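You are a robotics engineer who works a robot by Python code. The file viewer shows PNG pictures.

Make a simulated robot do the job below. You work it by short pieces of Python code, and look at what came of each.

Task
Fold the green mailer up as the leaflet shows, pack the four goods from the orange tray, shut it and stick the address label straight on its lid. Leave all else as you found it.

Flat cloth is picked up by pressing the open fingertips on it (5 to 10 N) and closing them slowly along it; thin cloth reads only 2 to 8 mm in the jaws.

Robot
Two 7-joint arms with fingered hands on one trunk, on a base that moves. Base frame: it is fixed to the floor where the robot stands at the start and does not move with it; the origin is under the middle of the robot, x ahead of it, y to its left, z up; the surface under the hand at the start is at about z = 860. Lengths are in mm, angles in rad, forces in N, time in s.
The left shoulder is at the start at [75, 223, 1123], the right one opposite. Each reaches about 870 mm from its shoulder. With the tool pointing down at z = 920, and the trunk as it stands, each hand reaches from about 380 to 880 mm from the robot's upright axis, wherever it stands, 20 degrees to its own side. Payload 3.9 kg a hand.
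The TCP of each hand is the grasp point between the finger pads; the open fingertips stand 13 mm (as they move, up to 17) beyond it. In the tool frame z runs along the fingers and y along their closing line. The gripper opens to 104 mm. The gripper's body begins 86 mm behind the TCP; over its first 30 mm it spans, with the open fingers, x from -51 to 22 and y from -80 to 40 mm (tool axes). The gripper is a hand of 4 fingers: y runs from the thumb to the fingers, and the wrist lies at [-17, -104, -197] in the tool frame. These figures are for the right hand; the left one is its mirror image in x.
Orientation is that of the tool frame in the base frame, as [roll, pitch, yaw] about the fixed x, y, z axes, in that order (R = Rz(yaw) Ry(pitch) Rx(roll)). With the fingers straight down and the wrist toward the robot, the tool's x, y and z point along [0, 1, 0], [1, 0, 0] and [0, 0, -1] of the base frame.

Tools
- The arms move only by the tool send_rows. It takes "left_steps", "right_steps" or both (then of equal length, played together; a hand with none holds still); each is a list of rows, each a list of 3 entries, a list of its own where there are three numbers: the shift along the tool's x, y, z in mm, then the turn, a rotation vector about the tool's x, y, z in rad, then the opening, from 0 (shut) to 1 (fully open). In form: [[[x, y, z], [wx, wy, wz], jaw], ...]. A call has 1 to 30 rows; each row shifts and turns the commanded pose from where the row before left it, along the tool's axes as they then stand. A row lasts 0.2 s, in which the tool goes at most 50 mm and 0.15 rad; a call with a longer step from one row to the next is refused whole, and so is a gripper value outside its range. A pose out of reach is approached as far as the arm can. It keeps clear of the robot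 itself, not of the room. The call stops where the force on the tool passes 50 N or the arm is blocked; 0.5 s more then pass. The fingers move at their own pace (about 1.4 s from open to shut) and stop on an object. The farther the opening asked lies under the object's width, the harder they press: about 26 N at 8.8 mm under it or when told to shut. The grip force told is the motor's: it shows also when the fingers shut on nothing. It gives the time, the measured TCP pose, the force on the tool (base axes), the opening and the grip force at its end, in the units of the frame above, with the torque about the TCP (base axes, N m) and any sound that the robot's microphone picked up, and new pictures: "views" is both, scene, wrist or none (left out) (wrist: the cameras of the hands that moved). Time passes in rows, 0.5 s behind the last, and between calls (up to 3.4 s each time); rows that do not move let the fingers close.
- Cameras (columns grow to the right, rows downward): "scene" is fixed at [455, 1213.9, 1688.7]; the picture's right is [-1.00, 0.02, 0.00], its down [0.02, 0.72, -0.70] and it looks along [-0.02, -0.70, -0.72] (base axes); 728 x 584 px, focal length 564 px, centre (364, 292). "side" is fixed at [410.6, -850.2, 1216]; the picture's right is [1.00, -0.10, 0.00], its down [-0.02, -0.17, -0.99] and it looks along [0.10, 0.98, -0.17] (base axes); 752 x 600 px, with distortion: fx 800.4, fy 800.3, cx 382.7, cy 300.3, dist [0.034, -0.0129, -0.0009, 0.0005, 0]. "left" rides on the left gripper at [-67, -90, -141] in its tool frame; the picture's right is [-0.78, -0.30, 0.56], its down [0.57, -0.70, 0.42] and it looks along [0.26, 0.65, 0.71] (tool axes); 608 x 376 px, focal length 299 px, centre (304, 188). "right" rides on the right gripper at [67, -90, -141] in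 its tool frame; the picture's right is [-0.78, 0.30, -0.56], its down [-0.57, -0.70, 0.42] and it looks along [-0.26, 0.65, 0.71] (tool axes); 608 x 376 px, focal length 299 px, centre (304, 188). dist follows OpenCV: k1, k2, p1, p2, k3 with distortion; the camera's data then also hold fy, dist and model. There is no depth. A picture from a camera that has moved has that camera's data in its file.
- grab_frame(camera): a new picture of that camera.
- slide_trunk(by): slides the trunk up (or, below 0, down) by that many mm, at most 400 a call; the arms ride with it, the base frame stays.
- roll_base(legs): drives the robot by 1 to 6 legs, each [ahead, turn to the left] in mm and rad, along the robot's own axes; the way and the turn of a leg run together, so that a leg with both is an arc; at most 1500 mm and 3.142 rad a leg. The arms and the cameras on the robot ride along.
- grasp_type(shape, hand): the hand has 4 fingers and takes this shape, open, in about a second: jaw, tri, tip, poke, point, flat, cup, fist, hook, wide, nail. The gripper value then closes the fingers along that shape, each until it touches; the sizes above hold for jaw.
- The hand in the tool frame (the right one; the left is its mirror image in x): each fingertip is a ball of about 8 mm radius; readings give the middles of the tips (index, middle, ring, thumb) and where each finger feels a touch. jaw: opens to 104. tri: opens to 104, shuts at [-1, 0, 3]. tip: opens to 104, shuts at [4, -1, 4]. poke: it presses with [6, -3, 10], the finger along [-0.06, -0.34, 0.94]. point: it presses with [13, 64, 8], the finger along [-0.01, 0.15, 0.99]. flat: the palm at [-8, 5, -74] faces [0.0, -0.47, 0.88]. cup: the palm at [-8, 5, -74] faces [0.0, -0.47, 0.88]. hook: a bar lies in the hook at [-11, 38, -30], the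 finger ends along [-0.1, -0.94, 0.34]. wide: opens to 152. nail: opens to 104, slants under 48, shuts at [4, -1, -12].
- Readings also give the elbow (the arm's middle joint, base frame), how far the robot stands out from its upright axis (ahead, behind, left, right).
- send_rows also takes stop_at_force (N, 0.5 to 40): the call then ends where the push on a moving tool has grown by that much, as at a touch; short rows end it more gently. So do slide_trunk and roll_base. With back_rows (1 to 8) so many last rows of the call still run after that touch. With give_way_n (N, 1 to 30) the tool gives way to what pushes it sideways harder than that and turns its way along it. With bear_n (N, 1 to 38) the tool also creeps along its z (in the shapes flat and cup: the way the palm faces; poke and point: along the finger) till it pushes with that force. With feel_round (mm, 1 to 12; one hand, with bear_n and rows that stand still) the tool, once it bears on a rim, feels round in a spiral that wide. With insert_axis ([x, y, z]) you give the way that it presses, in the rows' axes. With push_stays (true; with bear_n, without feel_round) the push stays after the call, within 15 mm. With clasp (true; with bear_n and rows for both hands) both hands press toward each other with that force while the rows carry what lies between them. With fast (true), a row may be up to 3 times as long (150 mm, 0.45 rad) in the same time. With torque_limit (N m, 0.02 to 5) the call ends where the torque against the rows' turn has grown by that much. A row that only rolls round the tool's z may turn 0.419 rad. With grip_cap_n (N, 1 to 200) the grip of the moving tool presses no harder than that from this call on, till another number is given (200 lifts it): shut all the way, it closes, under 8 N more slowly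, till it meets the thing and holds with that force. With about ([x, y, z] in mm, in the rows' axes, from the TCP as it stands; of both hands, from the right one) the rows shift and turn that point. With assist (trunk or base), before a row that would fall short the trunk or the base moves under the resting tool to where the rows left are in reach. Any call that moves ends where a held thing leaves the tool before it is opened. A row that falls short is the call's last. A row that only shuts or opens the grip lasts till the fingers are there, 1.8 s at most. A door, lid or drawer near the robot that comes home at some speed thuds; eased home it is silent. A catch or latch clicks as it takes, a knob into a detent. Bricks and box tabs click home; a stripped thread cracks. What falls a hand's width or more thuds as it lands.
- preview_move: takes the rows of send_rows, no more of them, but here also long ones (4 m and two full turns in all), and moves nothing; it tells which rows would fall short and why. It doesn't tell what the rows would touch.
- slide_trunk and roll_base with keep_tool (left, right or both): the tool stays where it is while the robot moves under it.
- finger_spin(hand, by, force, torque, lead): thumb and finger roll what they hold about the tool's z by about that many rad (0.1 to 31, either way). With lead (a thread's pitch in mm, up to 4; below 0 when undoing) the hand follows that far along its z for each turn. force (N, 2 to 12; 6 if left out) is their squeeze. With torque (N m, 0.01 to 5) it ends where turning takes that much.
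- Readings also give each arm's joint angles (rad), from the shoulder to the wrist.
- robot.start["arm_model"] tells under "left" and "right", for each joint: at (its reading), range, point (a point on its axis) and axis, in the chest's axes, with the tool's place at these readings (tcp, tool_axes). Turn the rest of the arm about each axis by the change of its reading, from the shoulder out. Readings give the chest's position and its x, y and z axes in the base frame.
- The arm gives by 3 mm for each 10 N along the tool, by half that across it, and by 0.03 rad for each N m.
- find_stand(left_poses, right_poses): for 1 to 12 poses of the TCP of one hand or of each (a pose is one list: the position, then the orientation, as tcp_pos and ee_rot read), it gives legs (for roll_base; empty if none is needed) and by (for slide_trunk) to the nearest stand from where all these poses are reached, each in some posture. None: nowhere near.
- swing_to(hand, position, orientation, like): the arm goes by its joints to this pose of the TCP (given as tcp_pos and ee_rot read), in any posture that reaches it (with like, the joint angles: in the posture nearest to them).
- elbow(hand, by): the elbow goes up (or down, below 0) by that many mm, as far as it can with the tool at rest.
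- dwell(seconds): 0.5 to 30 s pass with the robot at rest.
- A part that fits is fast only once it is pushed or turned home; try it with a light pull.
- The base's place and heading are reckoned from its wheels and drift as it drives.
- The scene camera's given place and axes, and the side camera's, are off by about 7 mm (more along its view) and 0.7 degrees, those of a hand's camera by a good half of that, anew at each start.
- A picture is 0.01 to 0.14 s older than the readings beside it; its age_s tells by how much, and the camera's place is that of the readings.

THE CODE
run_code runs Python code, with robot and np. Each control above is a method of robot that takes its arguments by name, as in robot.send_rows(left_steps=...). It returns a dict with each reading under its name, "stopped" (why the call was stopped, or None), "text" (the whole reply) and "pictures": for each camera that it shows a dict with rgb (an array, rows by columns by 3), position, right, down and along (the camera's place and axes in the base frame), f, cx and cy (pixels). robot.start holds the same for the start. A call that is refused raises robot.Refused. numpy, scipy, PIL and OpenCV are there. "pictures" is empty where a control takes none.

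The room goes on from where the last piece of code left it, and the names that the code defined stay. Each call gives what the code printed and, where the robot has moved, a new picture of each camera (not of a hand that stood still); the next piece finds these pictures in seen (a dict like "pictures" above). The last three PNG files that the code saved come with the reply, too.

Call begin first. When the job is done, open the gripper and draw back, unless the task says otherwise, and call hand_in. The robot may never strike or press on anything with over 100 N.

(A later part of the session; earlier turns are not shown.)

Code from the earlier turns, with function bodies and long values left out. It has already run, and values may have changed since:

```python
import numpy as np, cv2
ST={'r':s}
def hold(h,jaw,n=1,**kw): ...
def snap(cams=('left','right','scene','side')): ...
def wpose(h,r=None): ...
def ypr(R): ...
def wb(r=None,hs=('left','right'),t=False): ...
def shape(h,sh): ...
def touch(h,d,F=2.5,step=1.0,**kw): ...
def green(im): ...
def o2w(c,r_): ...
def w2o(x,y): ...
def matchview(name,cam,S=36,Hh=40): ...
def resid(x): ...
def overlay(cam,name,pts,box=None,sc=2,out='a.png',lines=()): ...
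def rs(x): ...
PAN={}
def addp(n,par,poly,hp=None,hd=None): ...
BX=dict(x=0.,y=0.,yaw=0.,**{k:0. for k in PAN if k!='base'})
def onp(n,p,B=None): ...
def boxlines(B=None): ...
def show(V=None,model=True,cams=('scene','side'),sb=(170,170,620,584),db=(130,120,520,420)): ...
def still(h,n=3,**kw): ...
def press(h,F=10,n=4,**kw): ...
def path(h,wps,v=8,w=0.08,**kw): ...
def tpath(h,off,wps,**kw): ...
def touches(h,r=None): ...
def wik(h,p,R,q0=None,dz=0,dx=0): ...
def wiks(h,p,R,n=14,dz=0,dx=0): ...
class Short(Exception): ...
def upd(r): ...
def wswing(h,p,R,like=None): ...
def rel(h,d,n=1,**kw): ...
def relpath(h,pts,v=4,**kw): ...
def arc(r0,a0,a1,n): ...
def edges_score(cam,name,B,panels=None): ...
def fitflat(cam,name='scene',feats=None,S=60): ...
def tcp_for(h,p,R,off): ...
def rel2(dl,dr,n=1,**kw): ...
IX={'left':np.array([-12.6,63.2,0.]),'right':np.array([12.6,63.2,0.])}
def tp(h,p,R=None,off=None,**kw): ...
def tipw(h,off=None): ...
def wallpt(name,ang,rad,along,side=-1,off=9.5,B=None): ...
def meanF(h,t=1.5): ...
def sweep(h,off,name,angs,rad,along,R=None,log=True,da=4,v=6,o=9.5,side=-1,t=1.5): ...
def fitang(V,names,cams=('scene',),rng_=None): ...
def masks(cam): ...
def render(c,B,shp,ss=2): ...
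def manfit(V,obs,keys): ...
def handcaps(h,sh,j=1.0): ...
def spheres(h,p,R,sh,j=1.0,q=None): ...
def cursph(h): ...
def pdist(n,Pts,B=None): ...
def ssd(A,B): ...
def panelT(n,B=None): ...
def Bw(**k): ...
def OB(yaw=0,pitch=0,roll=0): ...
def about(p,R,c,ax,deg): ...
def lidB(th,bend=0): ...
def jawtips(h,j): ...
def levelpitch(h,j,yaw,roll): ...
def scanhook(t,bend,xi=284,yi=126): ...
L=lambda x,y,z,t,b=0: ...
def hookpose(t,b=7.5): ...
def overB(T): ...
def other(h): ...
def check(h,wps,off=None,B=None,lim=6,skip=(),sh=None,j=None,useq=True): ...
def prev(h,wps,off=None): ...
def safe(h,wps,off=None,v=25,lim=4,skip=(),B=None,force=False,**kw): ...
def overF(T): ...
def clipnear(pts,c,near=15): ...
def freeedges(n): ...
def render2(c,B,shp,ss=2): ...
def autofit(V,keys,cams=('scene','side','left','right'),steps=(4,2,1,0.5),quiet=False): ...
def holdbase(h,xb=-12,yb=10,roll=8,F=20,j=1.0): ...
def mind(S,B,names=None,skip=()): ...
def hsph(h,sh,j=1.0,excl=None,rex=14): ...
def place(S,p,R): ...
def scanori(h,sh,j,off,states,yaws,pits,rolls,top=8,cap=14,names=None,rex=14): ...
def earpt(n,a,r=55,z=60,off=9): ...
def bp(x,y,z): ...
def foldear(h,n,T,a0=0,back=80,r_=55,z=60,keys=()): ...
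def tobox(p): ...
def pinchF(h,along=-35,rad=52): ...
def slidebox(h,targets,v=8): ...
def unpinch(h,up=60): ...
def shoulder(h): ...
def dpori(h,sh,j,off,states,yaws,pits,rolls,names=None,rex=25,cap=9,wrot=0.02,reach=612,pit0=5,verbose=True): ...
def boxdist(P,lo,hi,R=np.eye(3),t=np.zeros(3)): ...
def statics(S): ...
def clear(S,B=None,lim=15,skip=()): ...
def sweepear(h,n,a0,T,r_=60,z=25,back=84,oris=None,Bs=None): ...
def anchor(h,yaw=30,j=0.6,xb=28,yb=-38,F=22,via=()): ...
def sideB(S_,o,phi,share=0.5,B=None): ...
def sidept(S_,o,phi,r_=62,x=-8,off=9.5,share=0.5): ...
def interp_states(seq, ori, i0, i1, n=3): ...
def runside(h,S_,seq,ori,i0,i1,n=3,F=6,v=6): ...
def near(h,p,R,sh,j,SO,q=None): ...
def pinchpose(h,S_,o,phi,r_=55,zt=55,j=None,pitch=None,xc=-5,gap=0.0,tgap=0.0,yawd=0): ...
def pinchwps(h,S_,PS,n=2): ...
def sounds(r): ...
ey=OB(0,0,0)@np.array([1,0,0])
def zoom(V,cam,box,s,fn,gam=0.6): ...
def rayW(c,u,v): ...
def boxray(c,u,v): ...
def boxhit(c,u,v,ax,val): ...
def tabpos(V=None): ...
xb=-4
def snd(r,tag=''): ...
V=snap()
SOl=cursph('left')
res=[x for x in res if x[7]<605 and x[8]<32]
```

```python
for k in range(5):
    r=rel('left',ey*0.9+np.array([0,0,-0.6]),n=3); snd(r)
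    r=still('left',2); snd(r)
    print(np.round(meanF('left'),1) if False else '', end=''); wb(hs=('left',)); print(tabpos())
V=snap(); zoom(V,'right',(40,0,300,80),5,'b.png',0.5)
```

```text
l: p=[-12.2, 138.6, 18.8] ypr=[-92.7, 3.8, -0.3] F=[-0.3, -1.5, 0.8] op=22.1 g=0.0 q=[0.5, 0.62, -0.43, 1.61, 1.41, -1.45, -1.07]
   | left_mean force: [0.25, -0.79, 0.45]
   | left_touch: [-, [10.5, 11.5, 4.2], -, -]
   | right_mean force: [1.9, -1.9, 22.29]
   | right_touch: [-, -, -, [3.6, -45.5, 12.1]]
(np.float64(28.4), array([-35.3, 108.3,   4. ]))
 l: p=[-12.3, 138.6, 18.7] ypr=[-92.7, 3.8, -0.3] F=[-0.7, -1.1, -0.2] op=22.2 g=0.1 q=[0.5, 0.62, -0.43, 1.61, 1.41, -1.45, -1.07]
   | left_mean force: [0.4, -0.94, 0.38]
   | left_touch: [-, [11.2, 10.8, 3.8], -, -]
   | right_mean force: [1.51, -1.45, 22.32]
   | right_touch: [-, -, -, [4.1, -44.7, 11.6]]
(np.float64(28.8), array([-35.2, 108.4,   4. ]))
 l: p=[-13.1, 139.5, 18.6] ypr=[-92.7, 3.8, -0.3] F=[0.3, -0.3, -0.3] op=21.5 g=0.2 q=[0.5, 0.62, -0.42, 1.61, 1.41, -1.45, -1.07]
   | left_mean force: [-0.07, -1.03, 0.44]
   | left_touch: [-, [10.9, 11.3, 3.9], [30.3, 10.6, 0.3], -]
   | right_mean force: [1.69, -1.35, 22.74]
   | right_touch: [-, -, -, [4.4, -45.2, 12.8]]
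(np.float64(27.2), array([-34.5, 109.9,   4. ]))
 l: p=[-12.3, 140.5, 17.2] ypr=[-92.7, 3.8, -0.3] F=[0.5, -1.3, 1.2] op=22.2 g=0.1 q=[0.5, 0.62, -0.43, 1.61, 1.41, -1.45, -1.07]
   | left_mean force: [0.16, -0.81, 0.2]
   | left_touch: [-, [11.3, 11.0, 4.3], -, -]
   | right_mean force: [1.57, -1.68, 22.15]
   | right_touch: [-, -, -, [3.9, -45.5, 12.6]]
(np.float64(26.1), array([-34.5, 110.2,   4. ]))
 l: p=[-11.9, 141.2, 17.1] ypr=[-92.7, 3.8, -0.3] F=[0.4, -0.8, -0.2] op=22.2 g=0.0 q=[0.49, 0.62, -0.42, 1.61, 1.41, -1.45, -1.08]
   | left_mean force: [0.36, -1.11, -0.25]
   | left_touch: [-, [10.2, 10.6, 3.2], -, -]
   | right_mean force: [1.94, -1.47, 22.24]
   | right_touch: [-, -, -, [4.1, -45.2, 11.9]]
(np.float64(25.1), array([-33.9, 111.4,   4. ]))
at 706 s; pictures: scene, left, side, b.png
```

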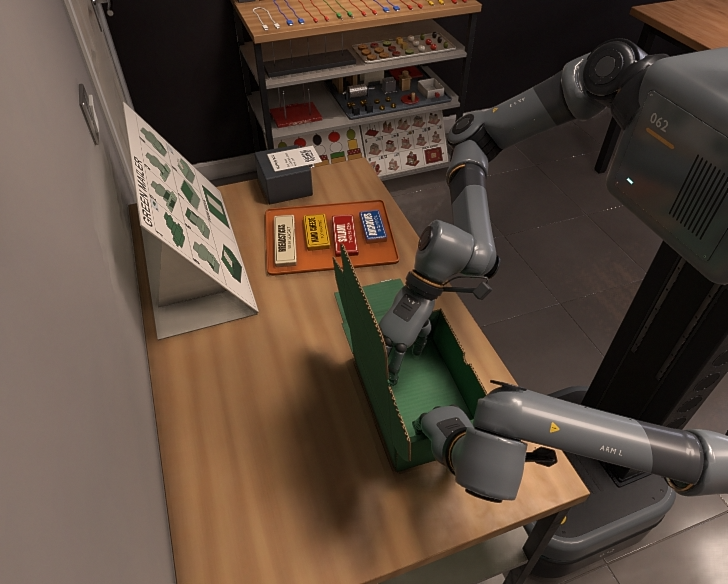

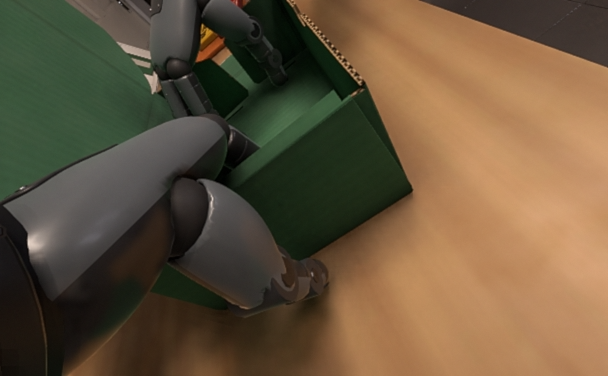

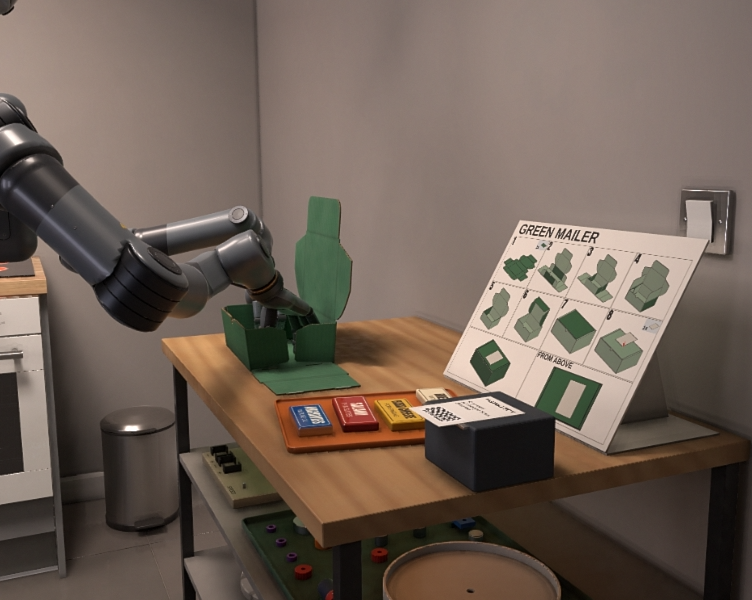

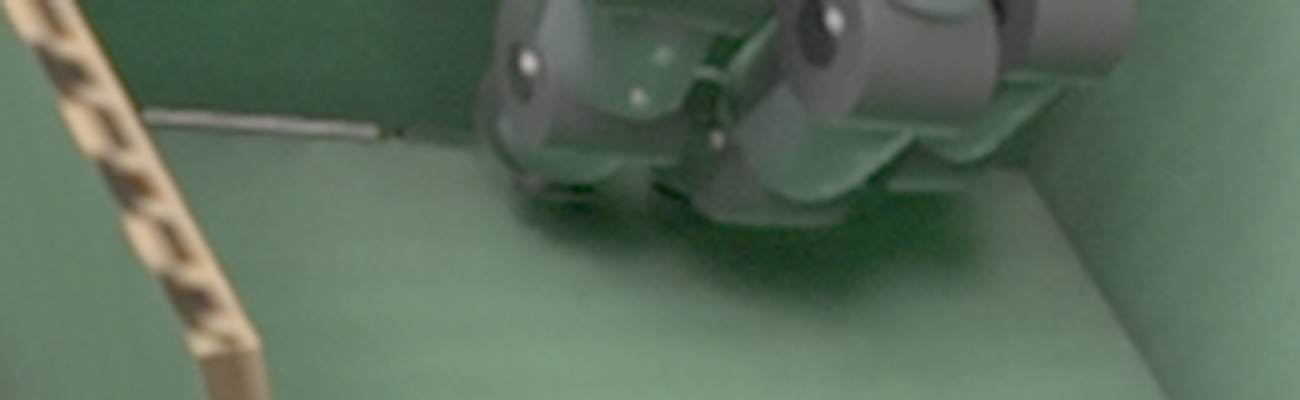

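```python
r=path('left',[(bp(xb,117,19),OB(-90,4,0),0.17),(bp(xb,116.3,19),OB(-90,4,0),0.13)],v=20); snd(r)
r=hold('left',0.0,n=4,grip_cap_n=4); snd(r); wb(hs=('left',)); print(tabpos())
p,R=wpose('right')
r=safe('right',[(p+np.array([0,0,12.]),R)],v=4,force=True)
r=safe('right',[(p+np.array([-15,0,125.]),R)],v=15,lim=3)
r=shape('right','point'); wb(t=True)
Rp=OB(30,0,0)
wps=[(bp(-70,60,150),Rp),(bp(-57,115,125),Rp),(bp(-55,115,98),Rp)]
check('right',wps,IX['right'],lim=8); prev('right',wps,IX['right'])
```

```text
l: p=[-12.2, 138.1, 20.3] ypr=[-92.8, 3.8, 0.3] F=[-0.1, -1.2, 2.1] op=10.9 g=4.2 q=[0.49, 0.62, -0.42, 1.62, 1.4, -1.45, -1.07]
   | left_mean force: [-0.02, -0.75, 1.35]
   | left_touch: [[-7.5, 6.5, 2.8], [11.3, 6.5, 2.4], [31.3, 7.0, 0.5], [0.1, -2.7, 2.3]]
   | right_mean force: [1.42, -1.42, 22.3]
   | right_touch: [-, -, -, [3.8, -44.6, 12.1]]
(np.float64(22.0), array([-33.1, 113.8,   4. ]))
check right: other arm 95, ik 0.000, margin 0.52, q_end [0.57, 0.76, -1.0, 1.99, 0.42, -1.08, 0.79] {}
check right: other arm 98, ik 0.001, margin 0.30, q_end [0.68, 0.85, -0.86, 2.21, 0.62, -1.32, 0.81] {}
 l: p=[-11.5, 138.9, 17.6] ypr=[-92.8, 3.8, 0.2] F=[-0.5, 0.8, 2.2] op=10.9 g=3.5 q=[0.49, 0.62, -0.42, 1.62, 1.4, -1.45, -1.07]
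    tips [[-19.8, 126.2, 14.6], [-1.4, 125.2, 14.0], [19.3, 125.2, 18.6], [-11.2, 149.0, 15.2]]
 r: p=[-34.1, -43.7, 139.8] ypr=[28.0, 2.1, -0.2] F=[0.2, 0.7, 0.1] op=0.1 g=0.0 q=[0.67, 0.85, -0.87, 2.22, 0.6, -1.31, 0.82]
    tips [[18.1, -1.7, 144.7], [-37.8, -57.9, 189.2], [-31.3, -76.0, 195.7], [-16.3, -11.2, 167.4]]
   | left_touch: [[-7.8, 5.6, 3.4], [10.6, 6.0, 3.5], [30.8, 6.7, 0.1], [-0.1, -3.9, 2.3]]
check right: other arm 23, ik 0.001, margin 0.16, q_end [0.79, 0.46, -1.2, 2.11, 0.33, -1.5, 1.12] {'sL': (7, 2, [-64, 139, 98, 8])}
at 713 s; pictures: scene, right, left, side
```

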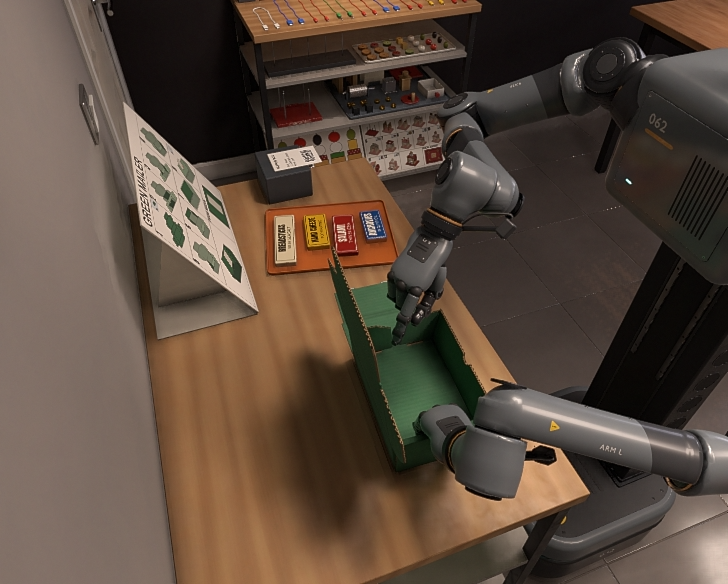

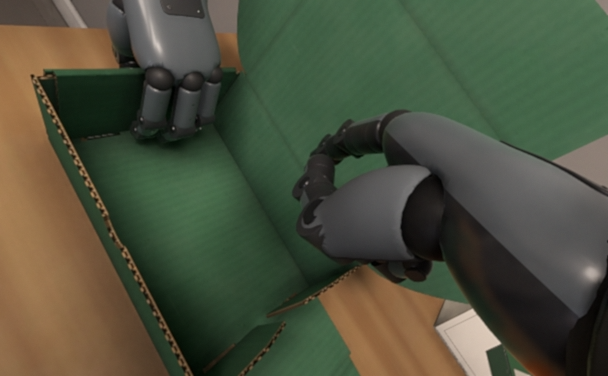

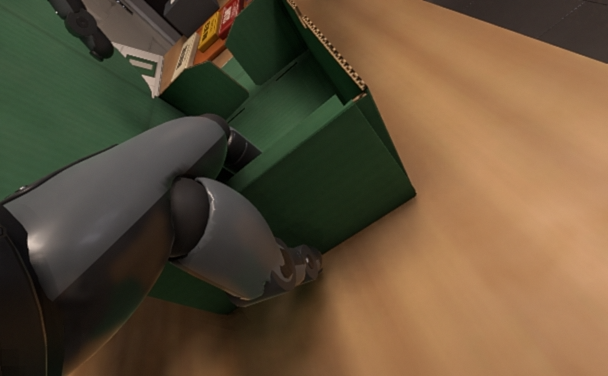

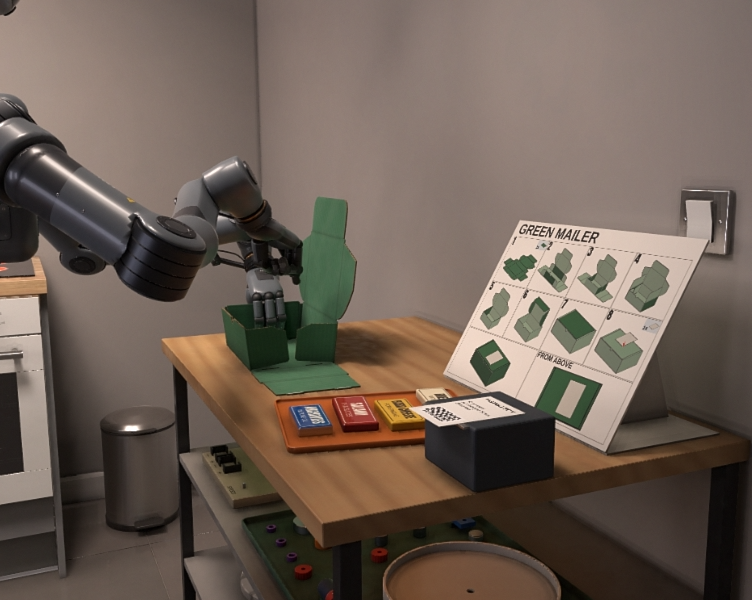

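```python
V=snap()
BX.update(sideB('L',90,180))
show(V,cams=('scene','side','hands'))
```

```text
at 713 s; pictures: a.png, b.png, c.png
```

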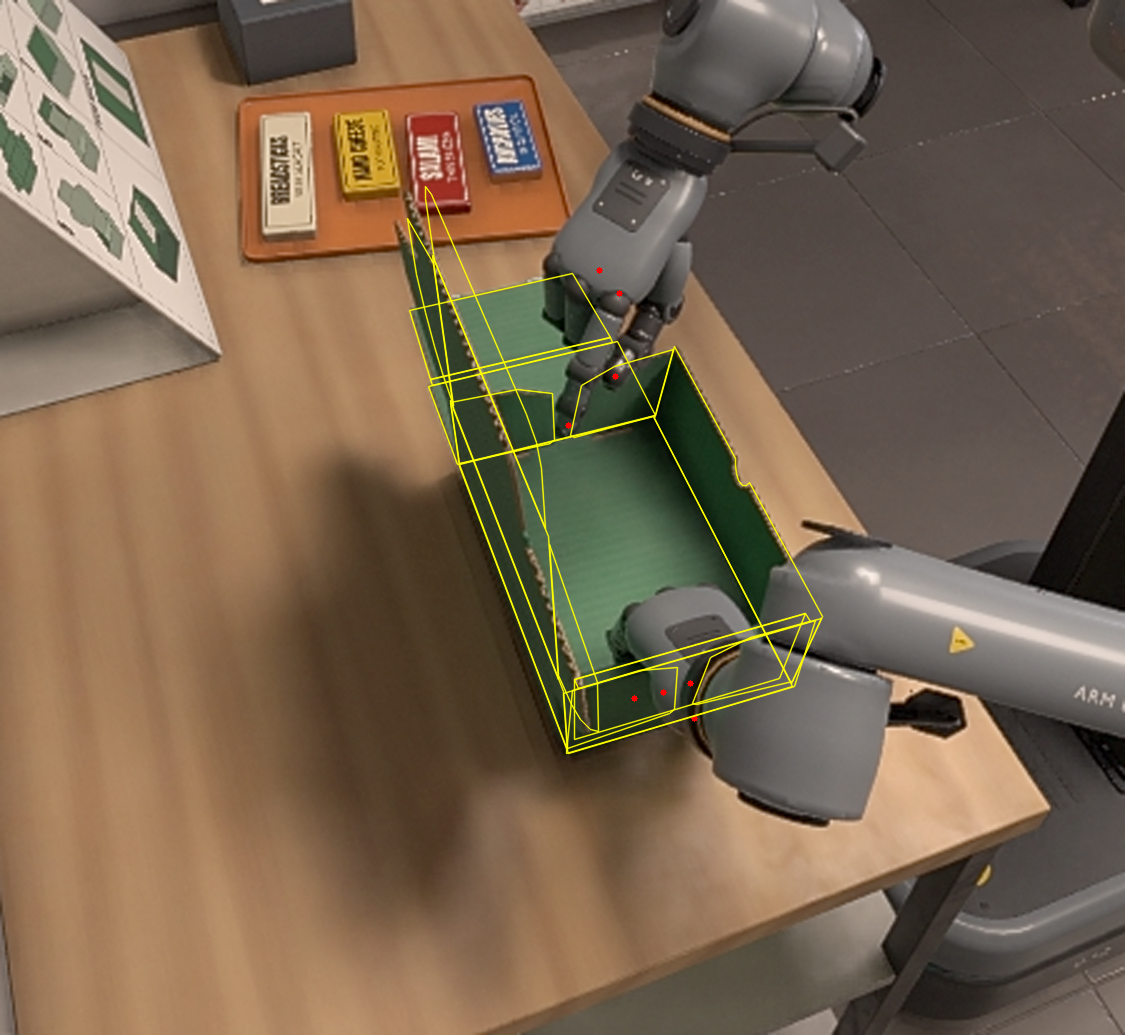

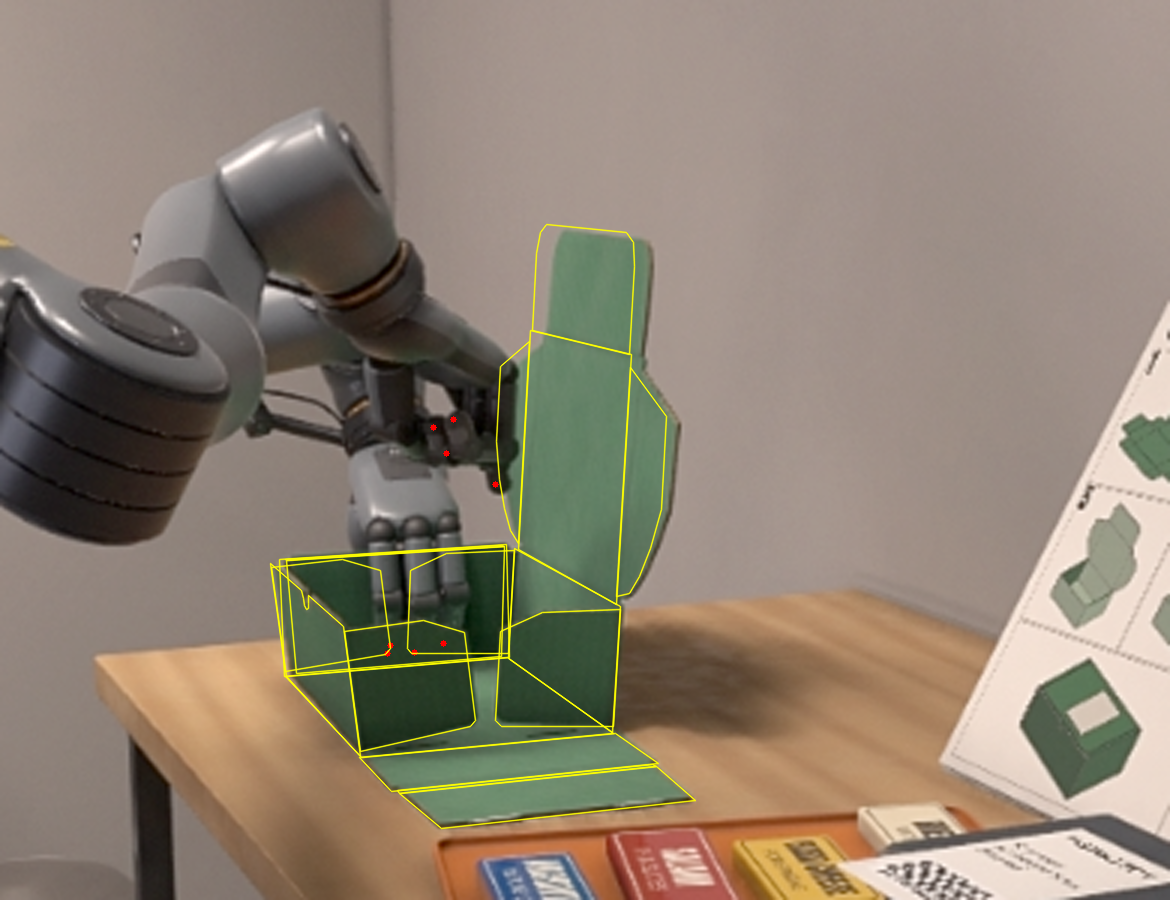

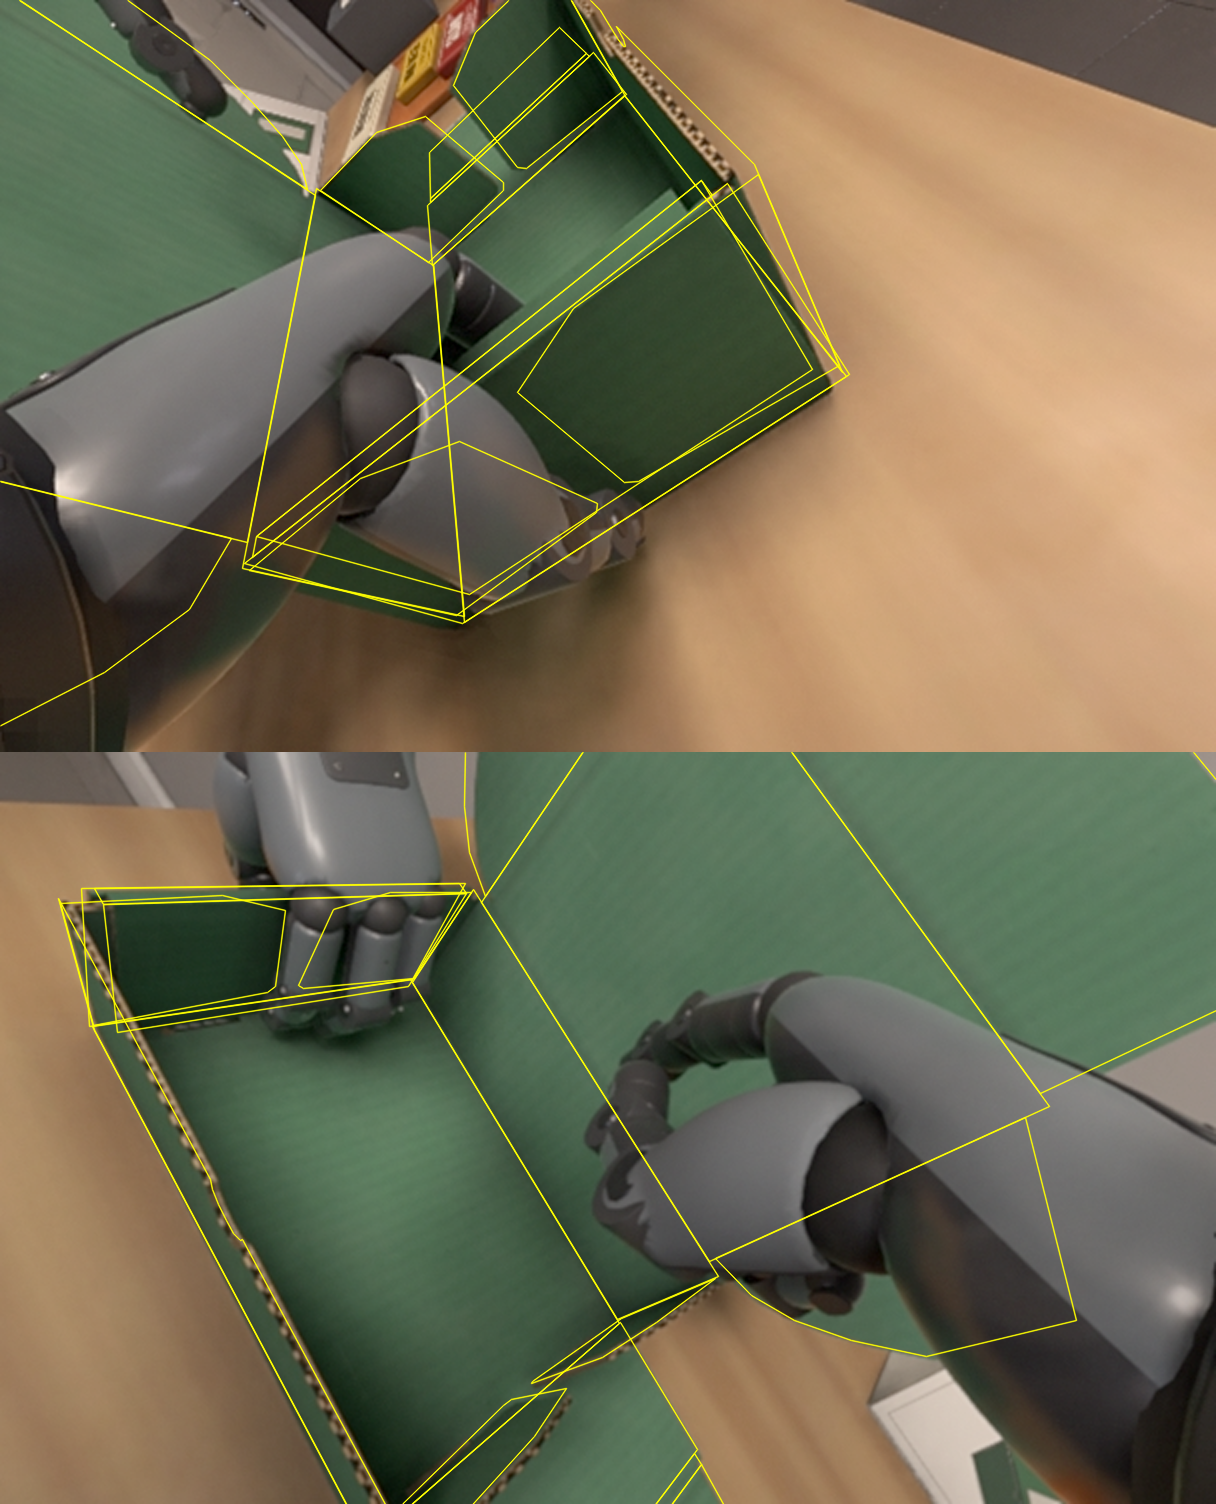

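```python
BX['lid']=-3.5
r=safe('right',wps,IX['right'],v=15,lim=4,stop_at_force=4) if False else safe('right',wps,IX['right'],v=15,lim=4)
wb(t=True); print(tobox(tipw('right',IX['right'])), tobox(wpose('left')[0]))
V=snap(); show(V,cams=('hands',))
```

```text
check right: other arm 23, ik 0.001, margin 0.16, q_end [0.79, 0.46, -1.2, 2.11, 0.33, -1.5, 1.12] {}
 l: p=[-11.9, 140.2, 18.2] ypr=[-92.8, 3.8, 0.2] F=[0.6, -1.3, 1.1] op=10.8 g=3.9 q=[0.49, 0.62, -0.42, 1.62, 1.4, -1.45, -1.07]
    tips [[-20.2, 127.5, 15.2], [-1.8, 126.5, 14.6], [18.8, 126.5, 19.2], [-11.6, 150.3, 15.8]]
 r: p=[-112.8, 100.5, 97.9] ypr=[27.0, -0.4, 0.1] F=[0.7, -0.5, 0.3] op=0.1 g=0.0 q=[0.8, 0.45, -1.2, 2.1, 0.34, -1.5, 1.12]
    tips [[-62.6, 140.2, 97.0], [-113.9, 87.8, 154.1], [-107.3, 69.7, 158.9], [-94.0, 130.9, 123.8]]
   | left_touch: [[-7.2, 5.8, 3.1], [10.1, 5.4, 2.6], [30.8, 7.0, 0.8], [0.0, -2.7, 1.4]]
[-53.6826181  116.00176281  97.50854813] [ -3.43361666 118.16476805  18.2       ]
at 717 s; pictures: scene, right, side, c.png
```

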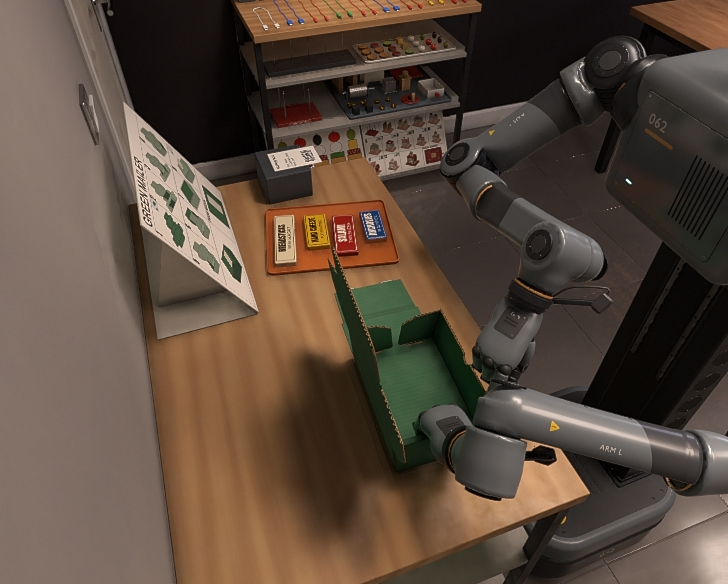

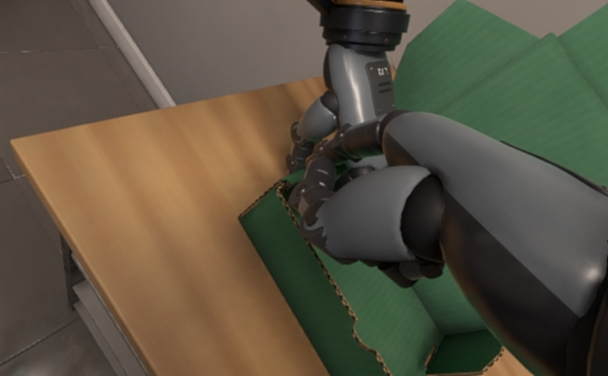

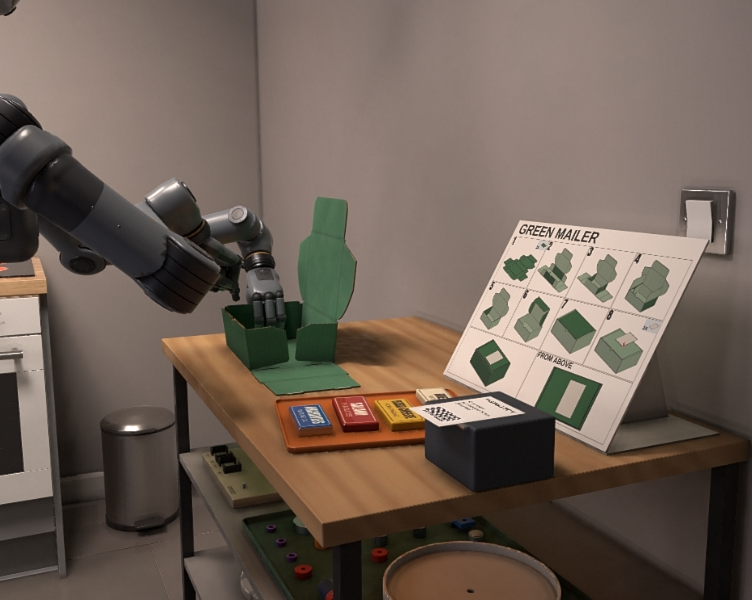

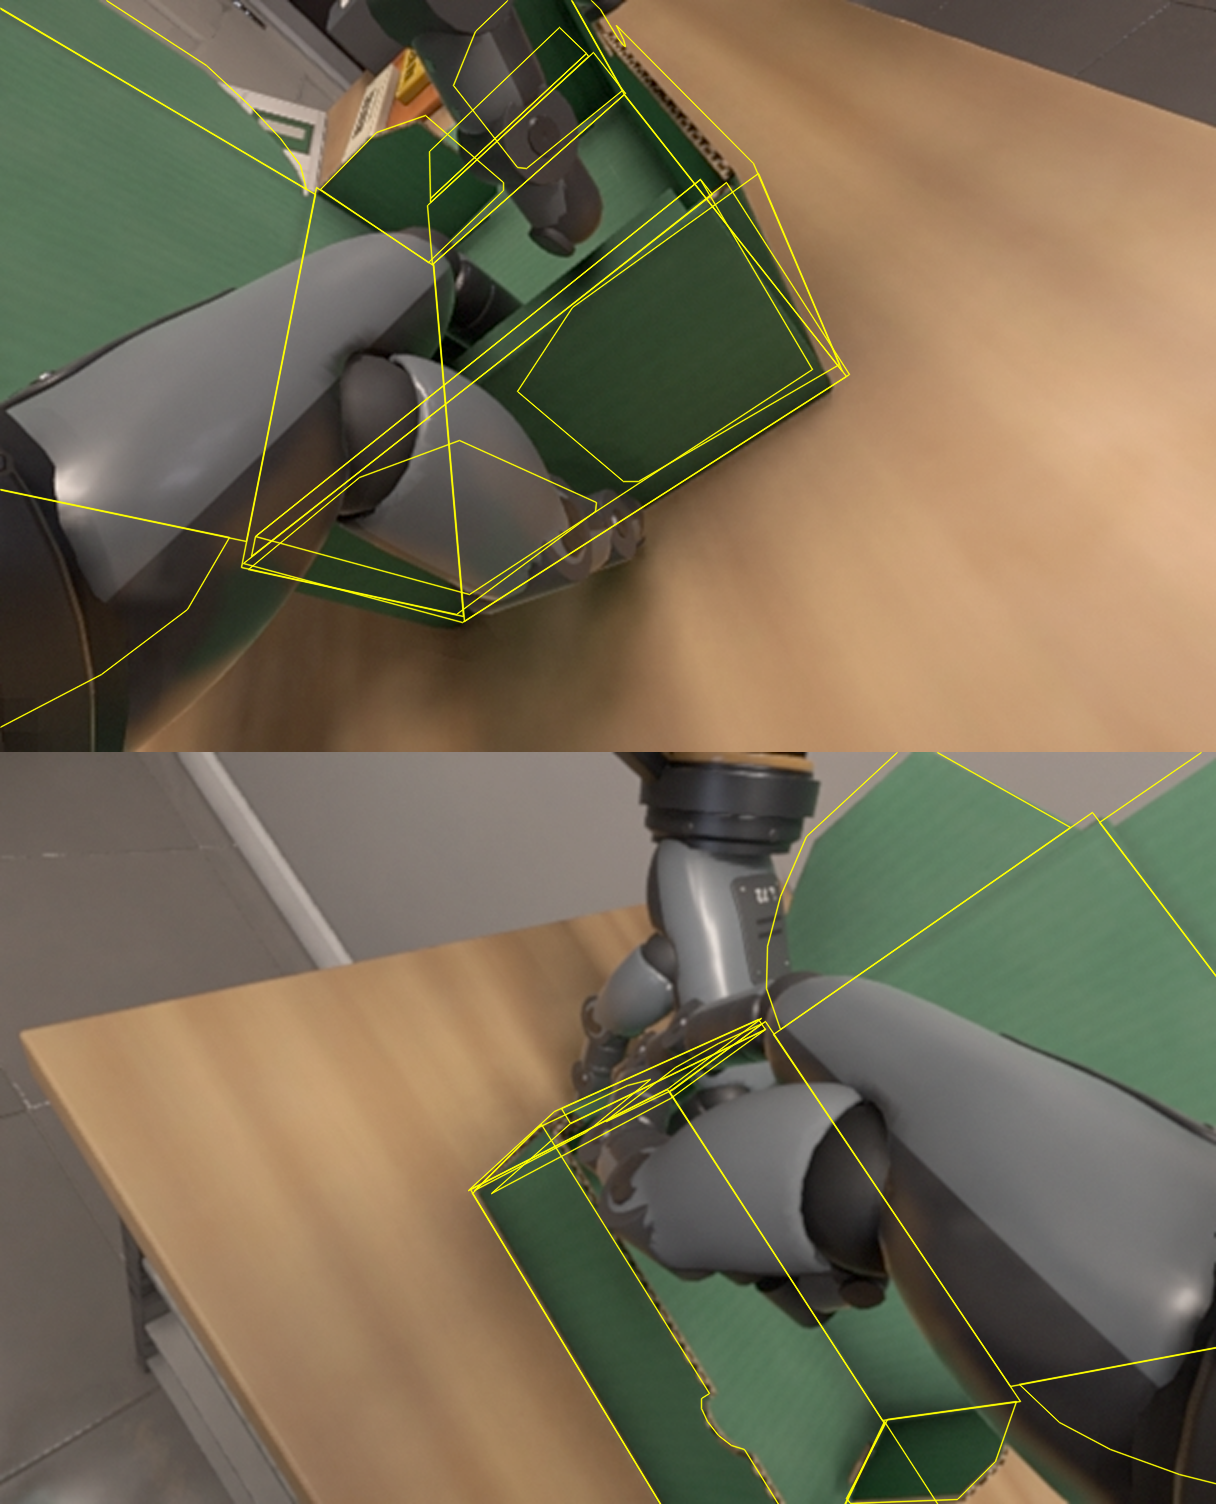

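```python
r=touch('right',[0,0,-10],F=2,step=0.7); snd(r); print(r['stopped'])
r=still('right',3); snd(r); wb(t=True); print(np.round(tobox(tipw('right',IX['right'])),1))
r=press('right',F=12,n=8); snd(r); print(r['text'][:300]); wb(t=True); print(np.round(tobox(tipw('right',IX['right'])),1))
V=snap(); zoom(V,'left',(230,40,430,220),5,'a.png')
```

```text
{'stopped in row 15 (right hand)': "the force on the tool changed by as much as was asked; the commanded pose now lies on the row's line, as far along as the tool got"}
stopped in row 15 (right hand): the force on the tool changed by as much as was asked; the commanded pose now lies on the row's line, as far along as the tool got
 l: p=[-11.9, 140.1, 18.2] ypr=[-92.8, 3.8, 0.2] F=[1.2, -0.6, -0.3] op=11.8 g=4.0 q=[0.49, 0.62, -0.42, 1.62, 1.4, -1.45, -1.07]
    tips [[-20.4, 128.8, 15.7], [-1.4, 126.1, 15.8], [18.9, 126.4, 19.2], [-12.9, 150.0, 15.9]]
 r: p=[-111.9, 98.9, 89.6] ypr=[26.9, -0.3, 0.2] F=[0.8, 1.1, 1.2] op=95.9 g=0.1 q=[0.78, 0.45, -1.21, 2.09, 0.33, -1.48, 1.12]
    tips [[-61.6, 138.6, 88.8], [-113.0, 86.1, 145.8], [-106.5, 68.0, 150.6], [-93.0, 129.2, 115.6]]
   | left_mean force: [0.66, -0.04, 0.53]
   | left_touch: [[-7.5, 6.2, 2.5], [10.9, 6.8, 3.4], [30.9, 6.6, -0.4], [-0.8, -2.4, 1.7]]
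   | right_mean force: [-0.17, 0.01, 1.42]
   | right_touch: [[11.4, 60.8, 5.9], -, -, -]
[-52.6 114.4  89.3]
t: 722.9
left_tcp_pos: [330.6, 777.5, 878.9]
left_ee_rot: [3.075, -0.005, 0.269]
left_contact_force: [2.0, 0.7, 0.3]
left_mean force: [1.48, 0.22, 0.32]
left_wrist_torque: [0.01, 0.01, 0.01]
left_opening: 9.1
left_grip_force: 4.2
left_shape: jaw
left_fingertips: [[-8.0, 11.5, 3.2], [11.9, 13.5, 4.4]
 l: p=[-13.6, 139.6, 18.9] ypr=[-92.8, 3.8, 0.3] F=[2.1, 0.0, 0.3] op=9.1 g=4.2 q=[0.49, 0.62, -0.42, 1.62, 1.4, -1.45, -1.07]
    tips [[-22.1, 128.3, 16.4], [-2.4, 125.3, 15.5], [17.2, 125.9, 20.0], [-12.7, 150.5, 15.1]]
 r: p=[-110.7, 101.2, 85.3] ypr=[27.4, 1.4, 0.3] F=[-3.7, 0.7, 12.1] op=0.1 g=0.0 q=[0.77, 0.46, -1.22, 2.08, 0.29, -1.45, 1.12]
    tips [[-60.3, 142.3, 86.1], [-113.1, 87.6, 141.3], [-106.5, 69.5, 145.9], [-92.7, 131.3, 112.2]]
   | left_mean force: [1.48, 0.22, 0.32]
   | left_touch: [[-8.2, 6.1, 3.1], [11.8, 5.8, 4.0], [30.6, 5.6, 0.6], [-0.7, -3.0, 3.2]]
   | right_mean force: [-1.81, -0.46, 7.74]
   | right_touch: [[10.8, 62.4, 3.0], -, -, -]
[-51.9 117.2  86.9]
at 723 s; pictures: scene, right, side, a.png
```

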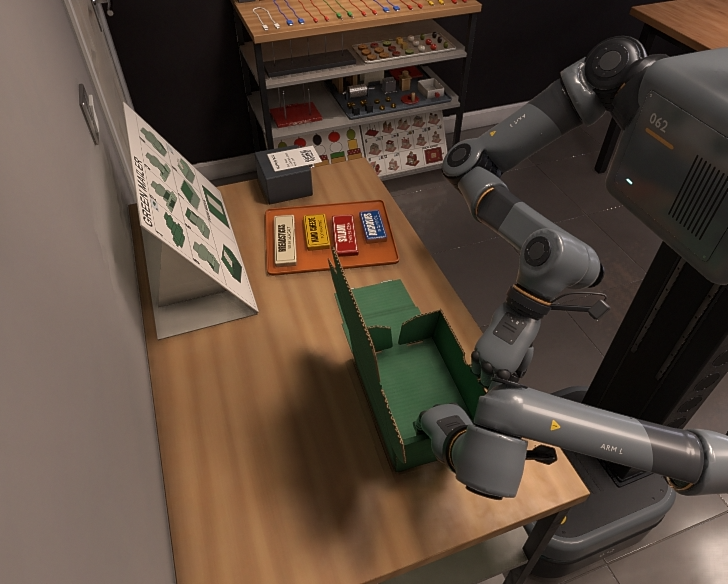

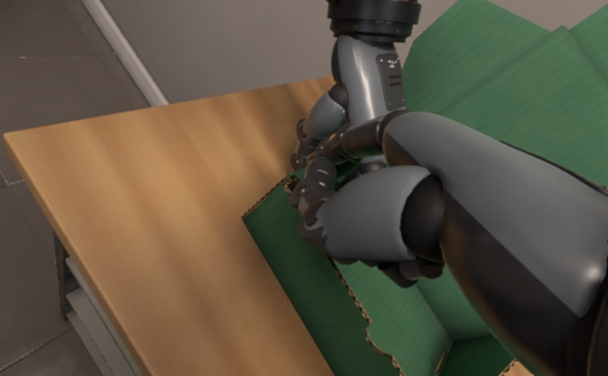

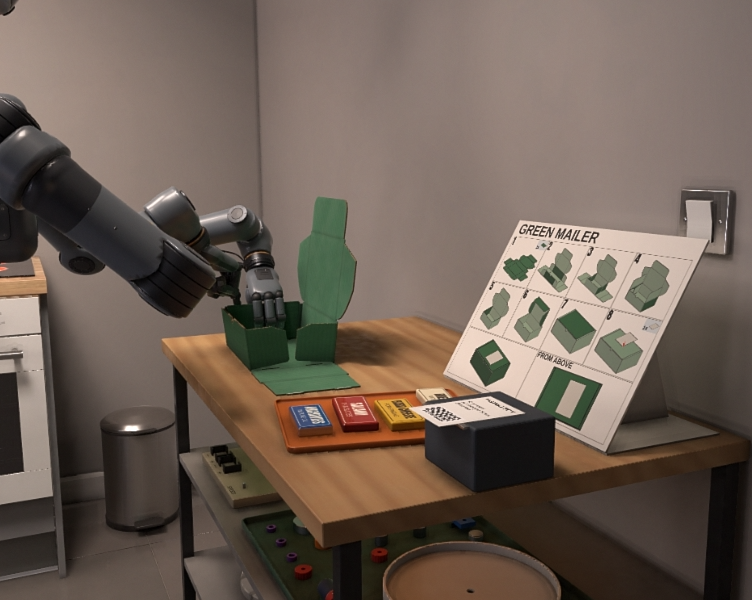

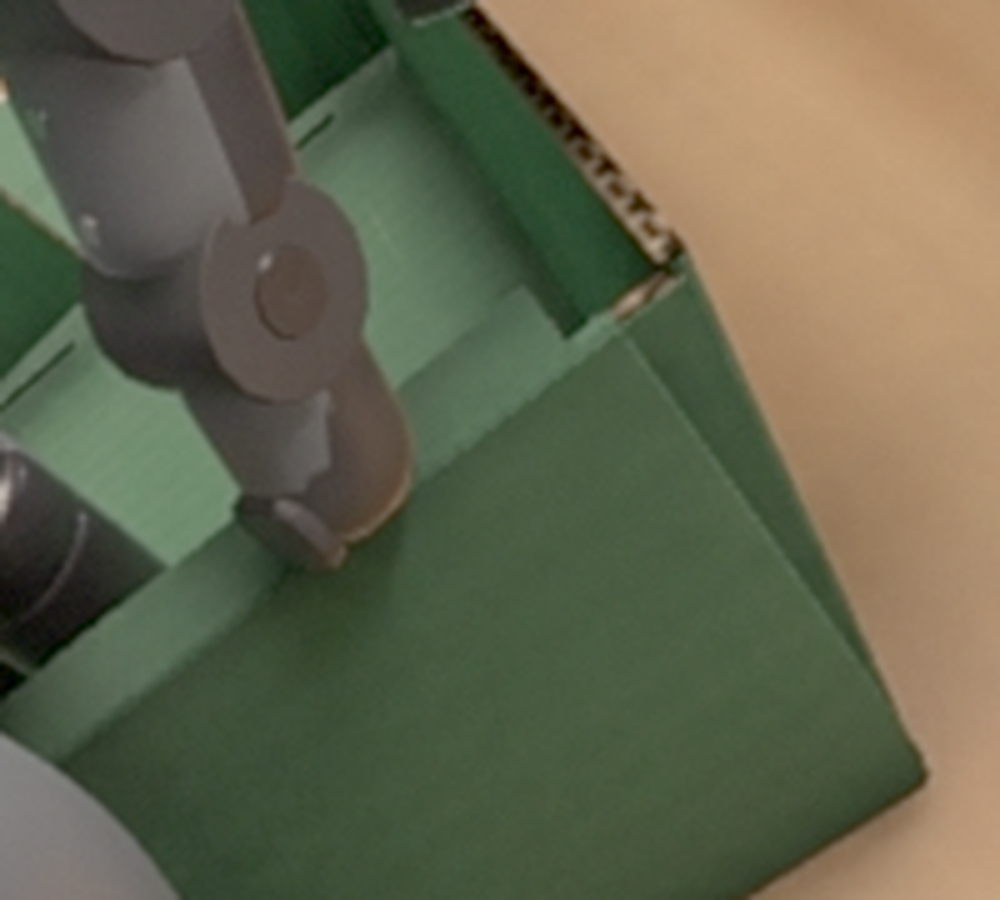

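```python
print({k:v for k,v in ST['r'].items() if 'still' in k})
r=rel('right',[0,0,7],n=2); snd(r)
r=rel('right',-ey*3.5,n=2); snd(r); wb(hs=('right',)); print(np.round(tobox(tipw('right',IX['right'])),1))
r=touch('right',[0,0,-10],F=2,step=0.7)
r=press('right',F=20,n=10); snd(r); wb(t=True); print(np.round(tobox(tipw('right',IX['right'])),1)); print({k:v for k,v in ST['r'].items() if 'still' in k})
V=snap(); zoom(V,'left',(230,40,430,220),5,'a.png')
```

```text
{'right_still pressing with': 12}
 r: p=[-111.8, 97.9, 88.8] ypr=[27.2, 0.0, 0.2] F=[-0.0, 3.1, 2.7] op=95.9 g=0.0 q=[0.78, 0.46, -1.21, 2.09, 0.32, -1.47, 1.11]
   | left_touch: [[-8.7, 5.7, 3.1], [10.4, 6.6, 4.1], [31.5, 6.4, 0.5], [0.1, -2.7, 3.1]]
   | right_touch: [[11.0, 64.0, 4.6], -, -, -]
[-52.7 113.7  88.9]
 l: p=[-13.7, 139.2, 19.6] ypr=[-92.8, 3.9, 0.3] F=[1.3, -0.5, -0.5] op=8.6 g=4.3 q=[0.49, 0.62, -0.42, 1.62, 1.4, -1.45, -1.07]
    tips [[-22.8, 127.9, 17.8], [-2.5, 124.9, 16.2], [17.0, 125.5, 20.7], [-13.4, 149.5, 15.4]]
 r: p=[-108.5, 101.0, 82.7] ypr=[27.2, 2.3, 0.6] F=[-3.8, 1.9, 16.2] op=0.1 g=0.2 q=[0.76, 0.47, -1.23, 2.08, 0.26, -1.42, 1.12]
    tips [[-57.0, 141.5, 86.7], [-111.7, 86.7, 138.5], [-105.3, 68.5, 143.0], [-90.9, 130.7, 110.2]]
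   | left_mean force: [1.87, 0.4, -1.05]
   | left_touch: [[-7.4, 6.0, 2.9], [10.8, 5.7, 4.1], [31.1, 6.1, -0.5], [0.4, -2.6, 3.2]]
   | right_mean force: [-3.16, -1.05, 15.24]
   | right_touch: [[10.8, 64.2, 3.1], -, -, -]
[-49.7 116.9  85.4]
{'right_still pressing with': 20}
at 728 s; pictures: scene, side, a.png
```

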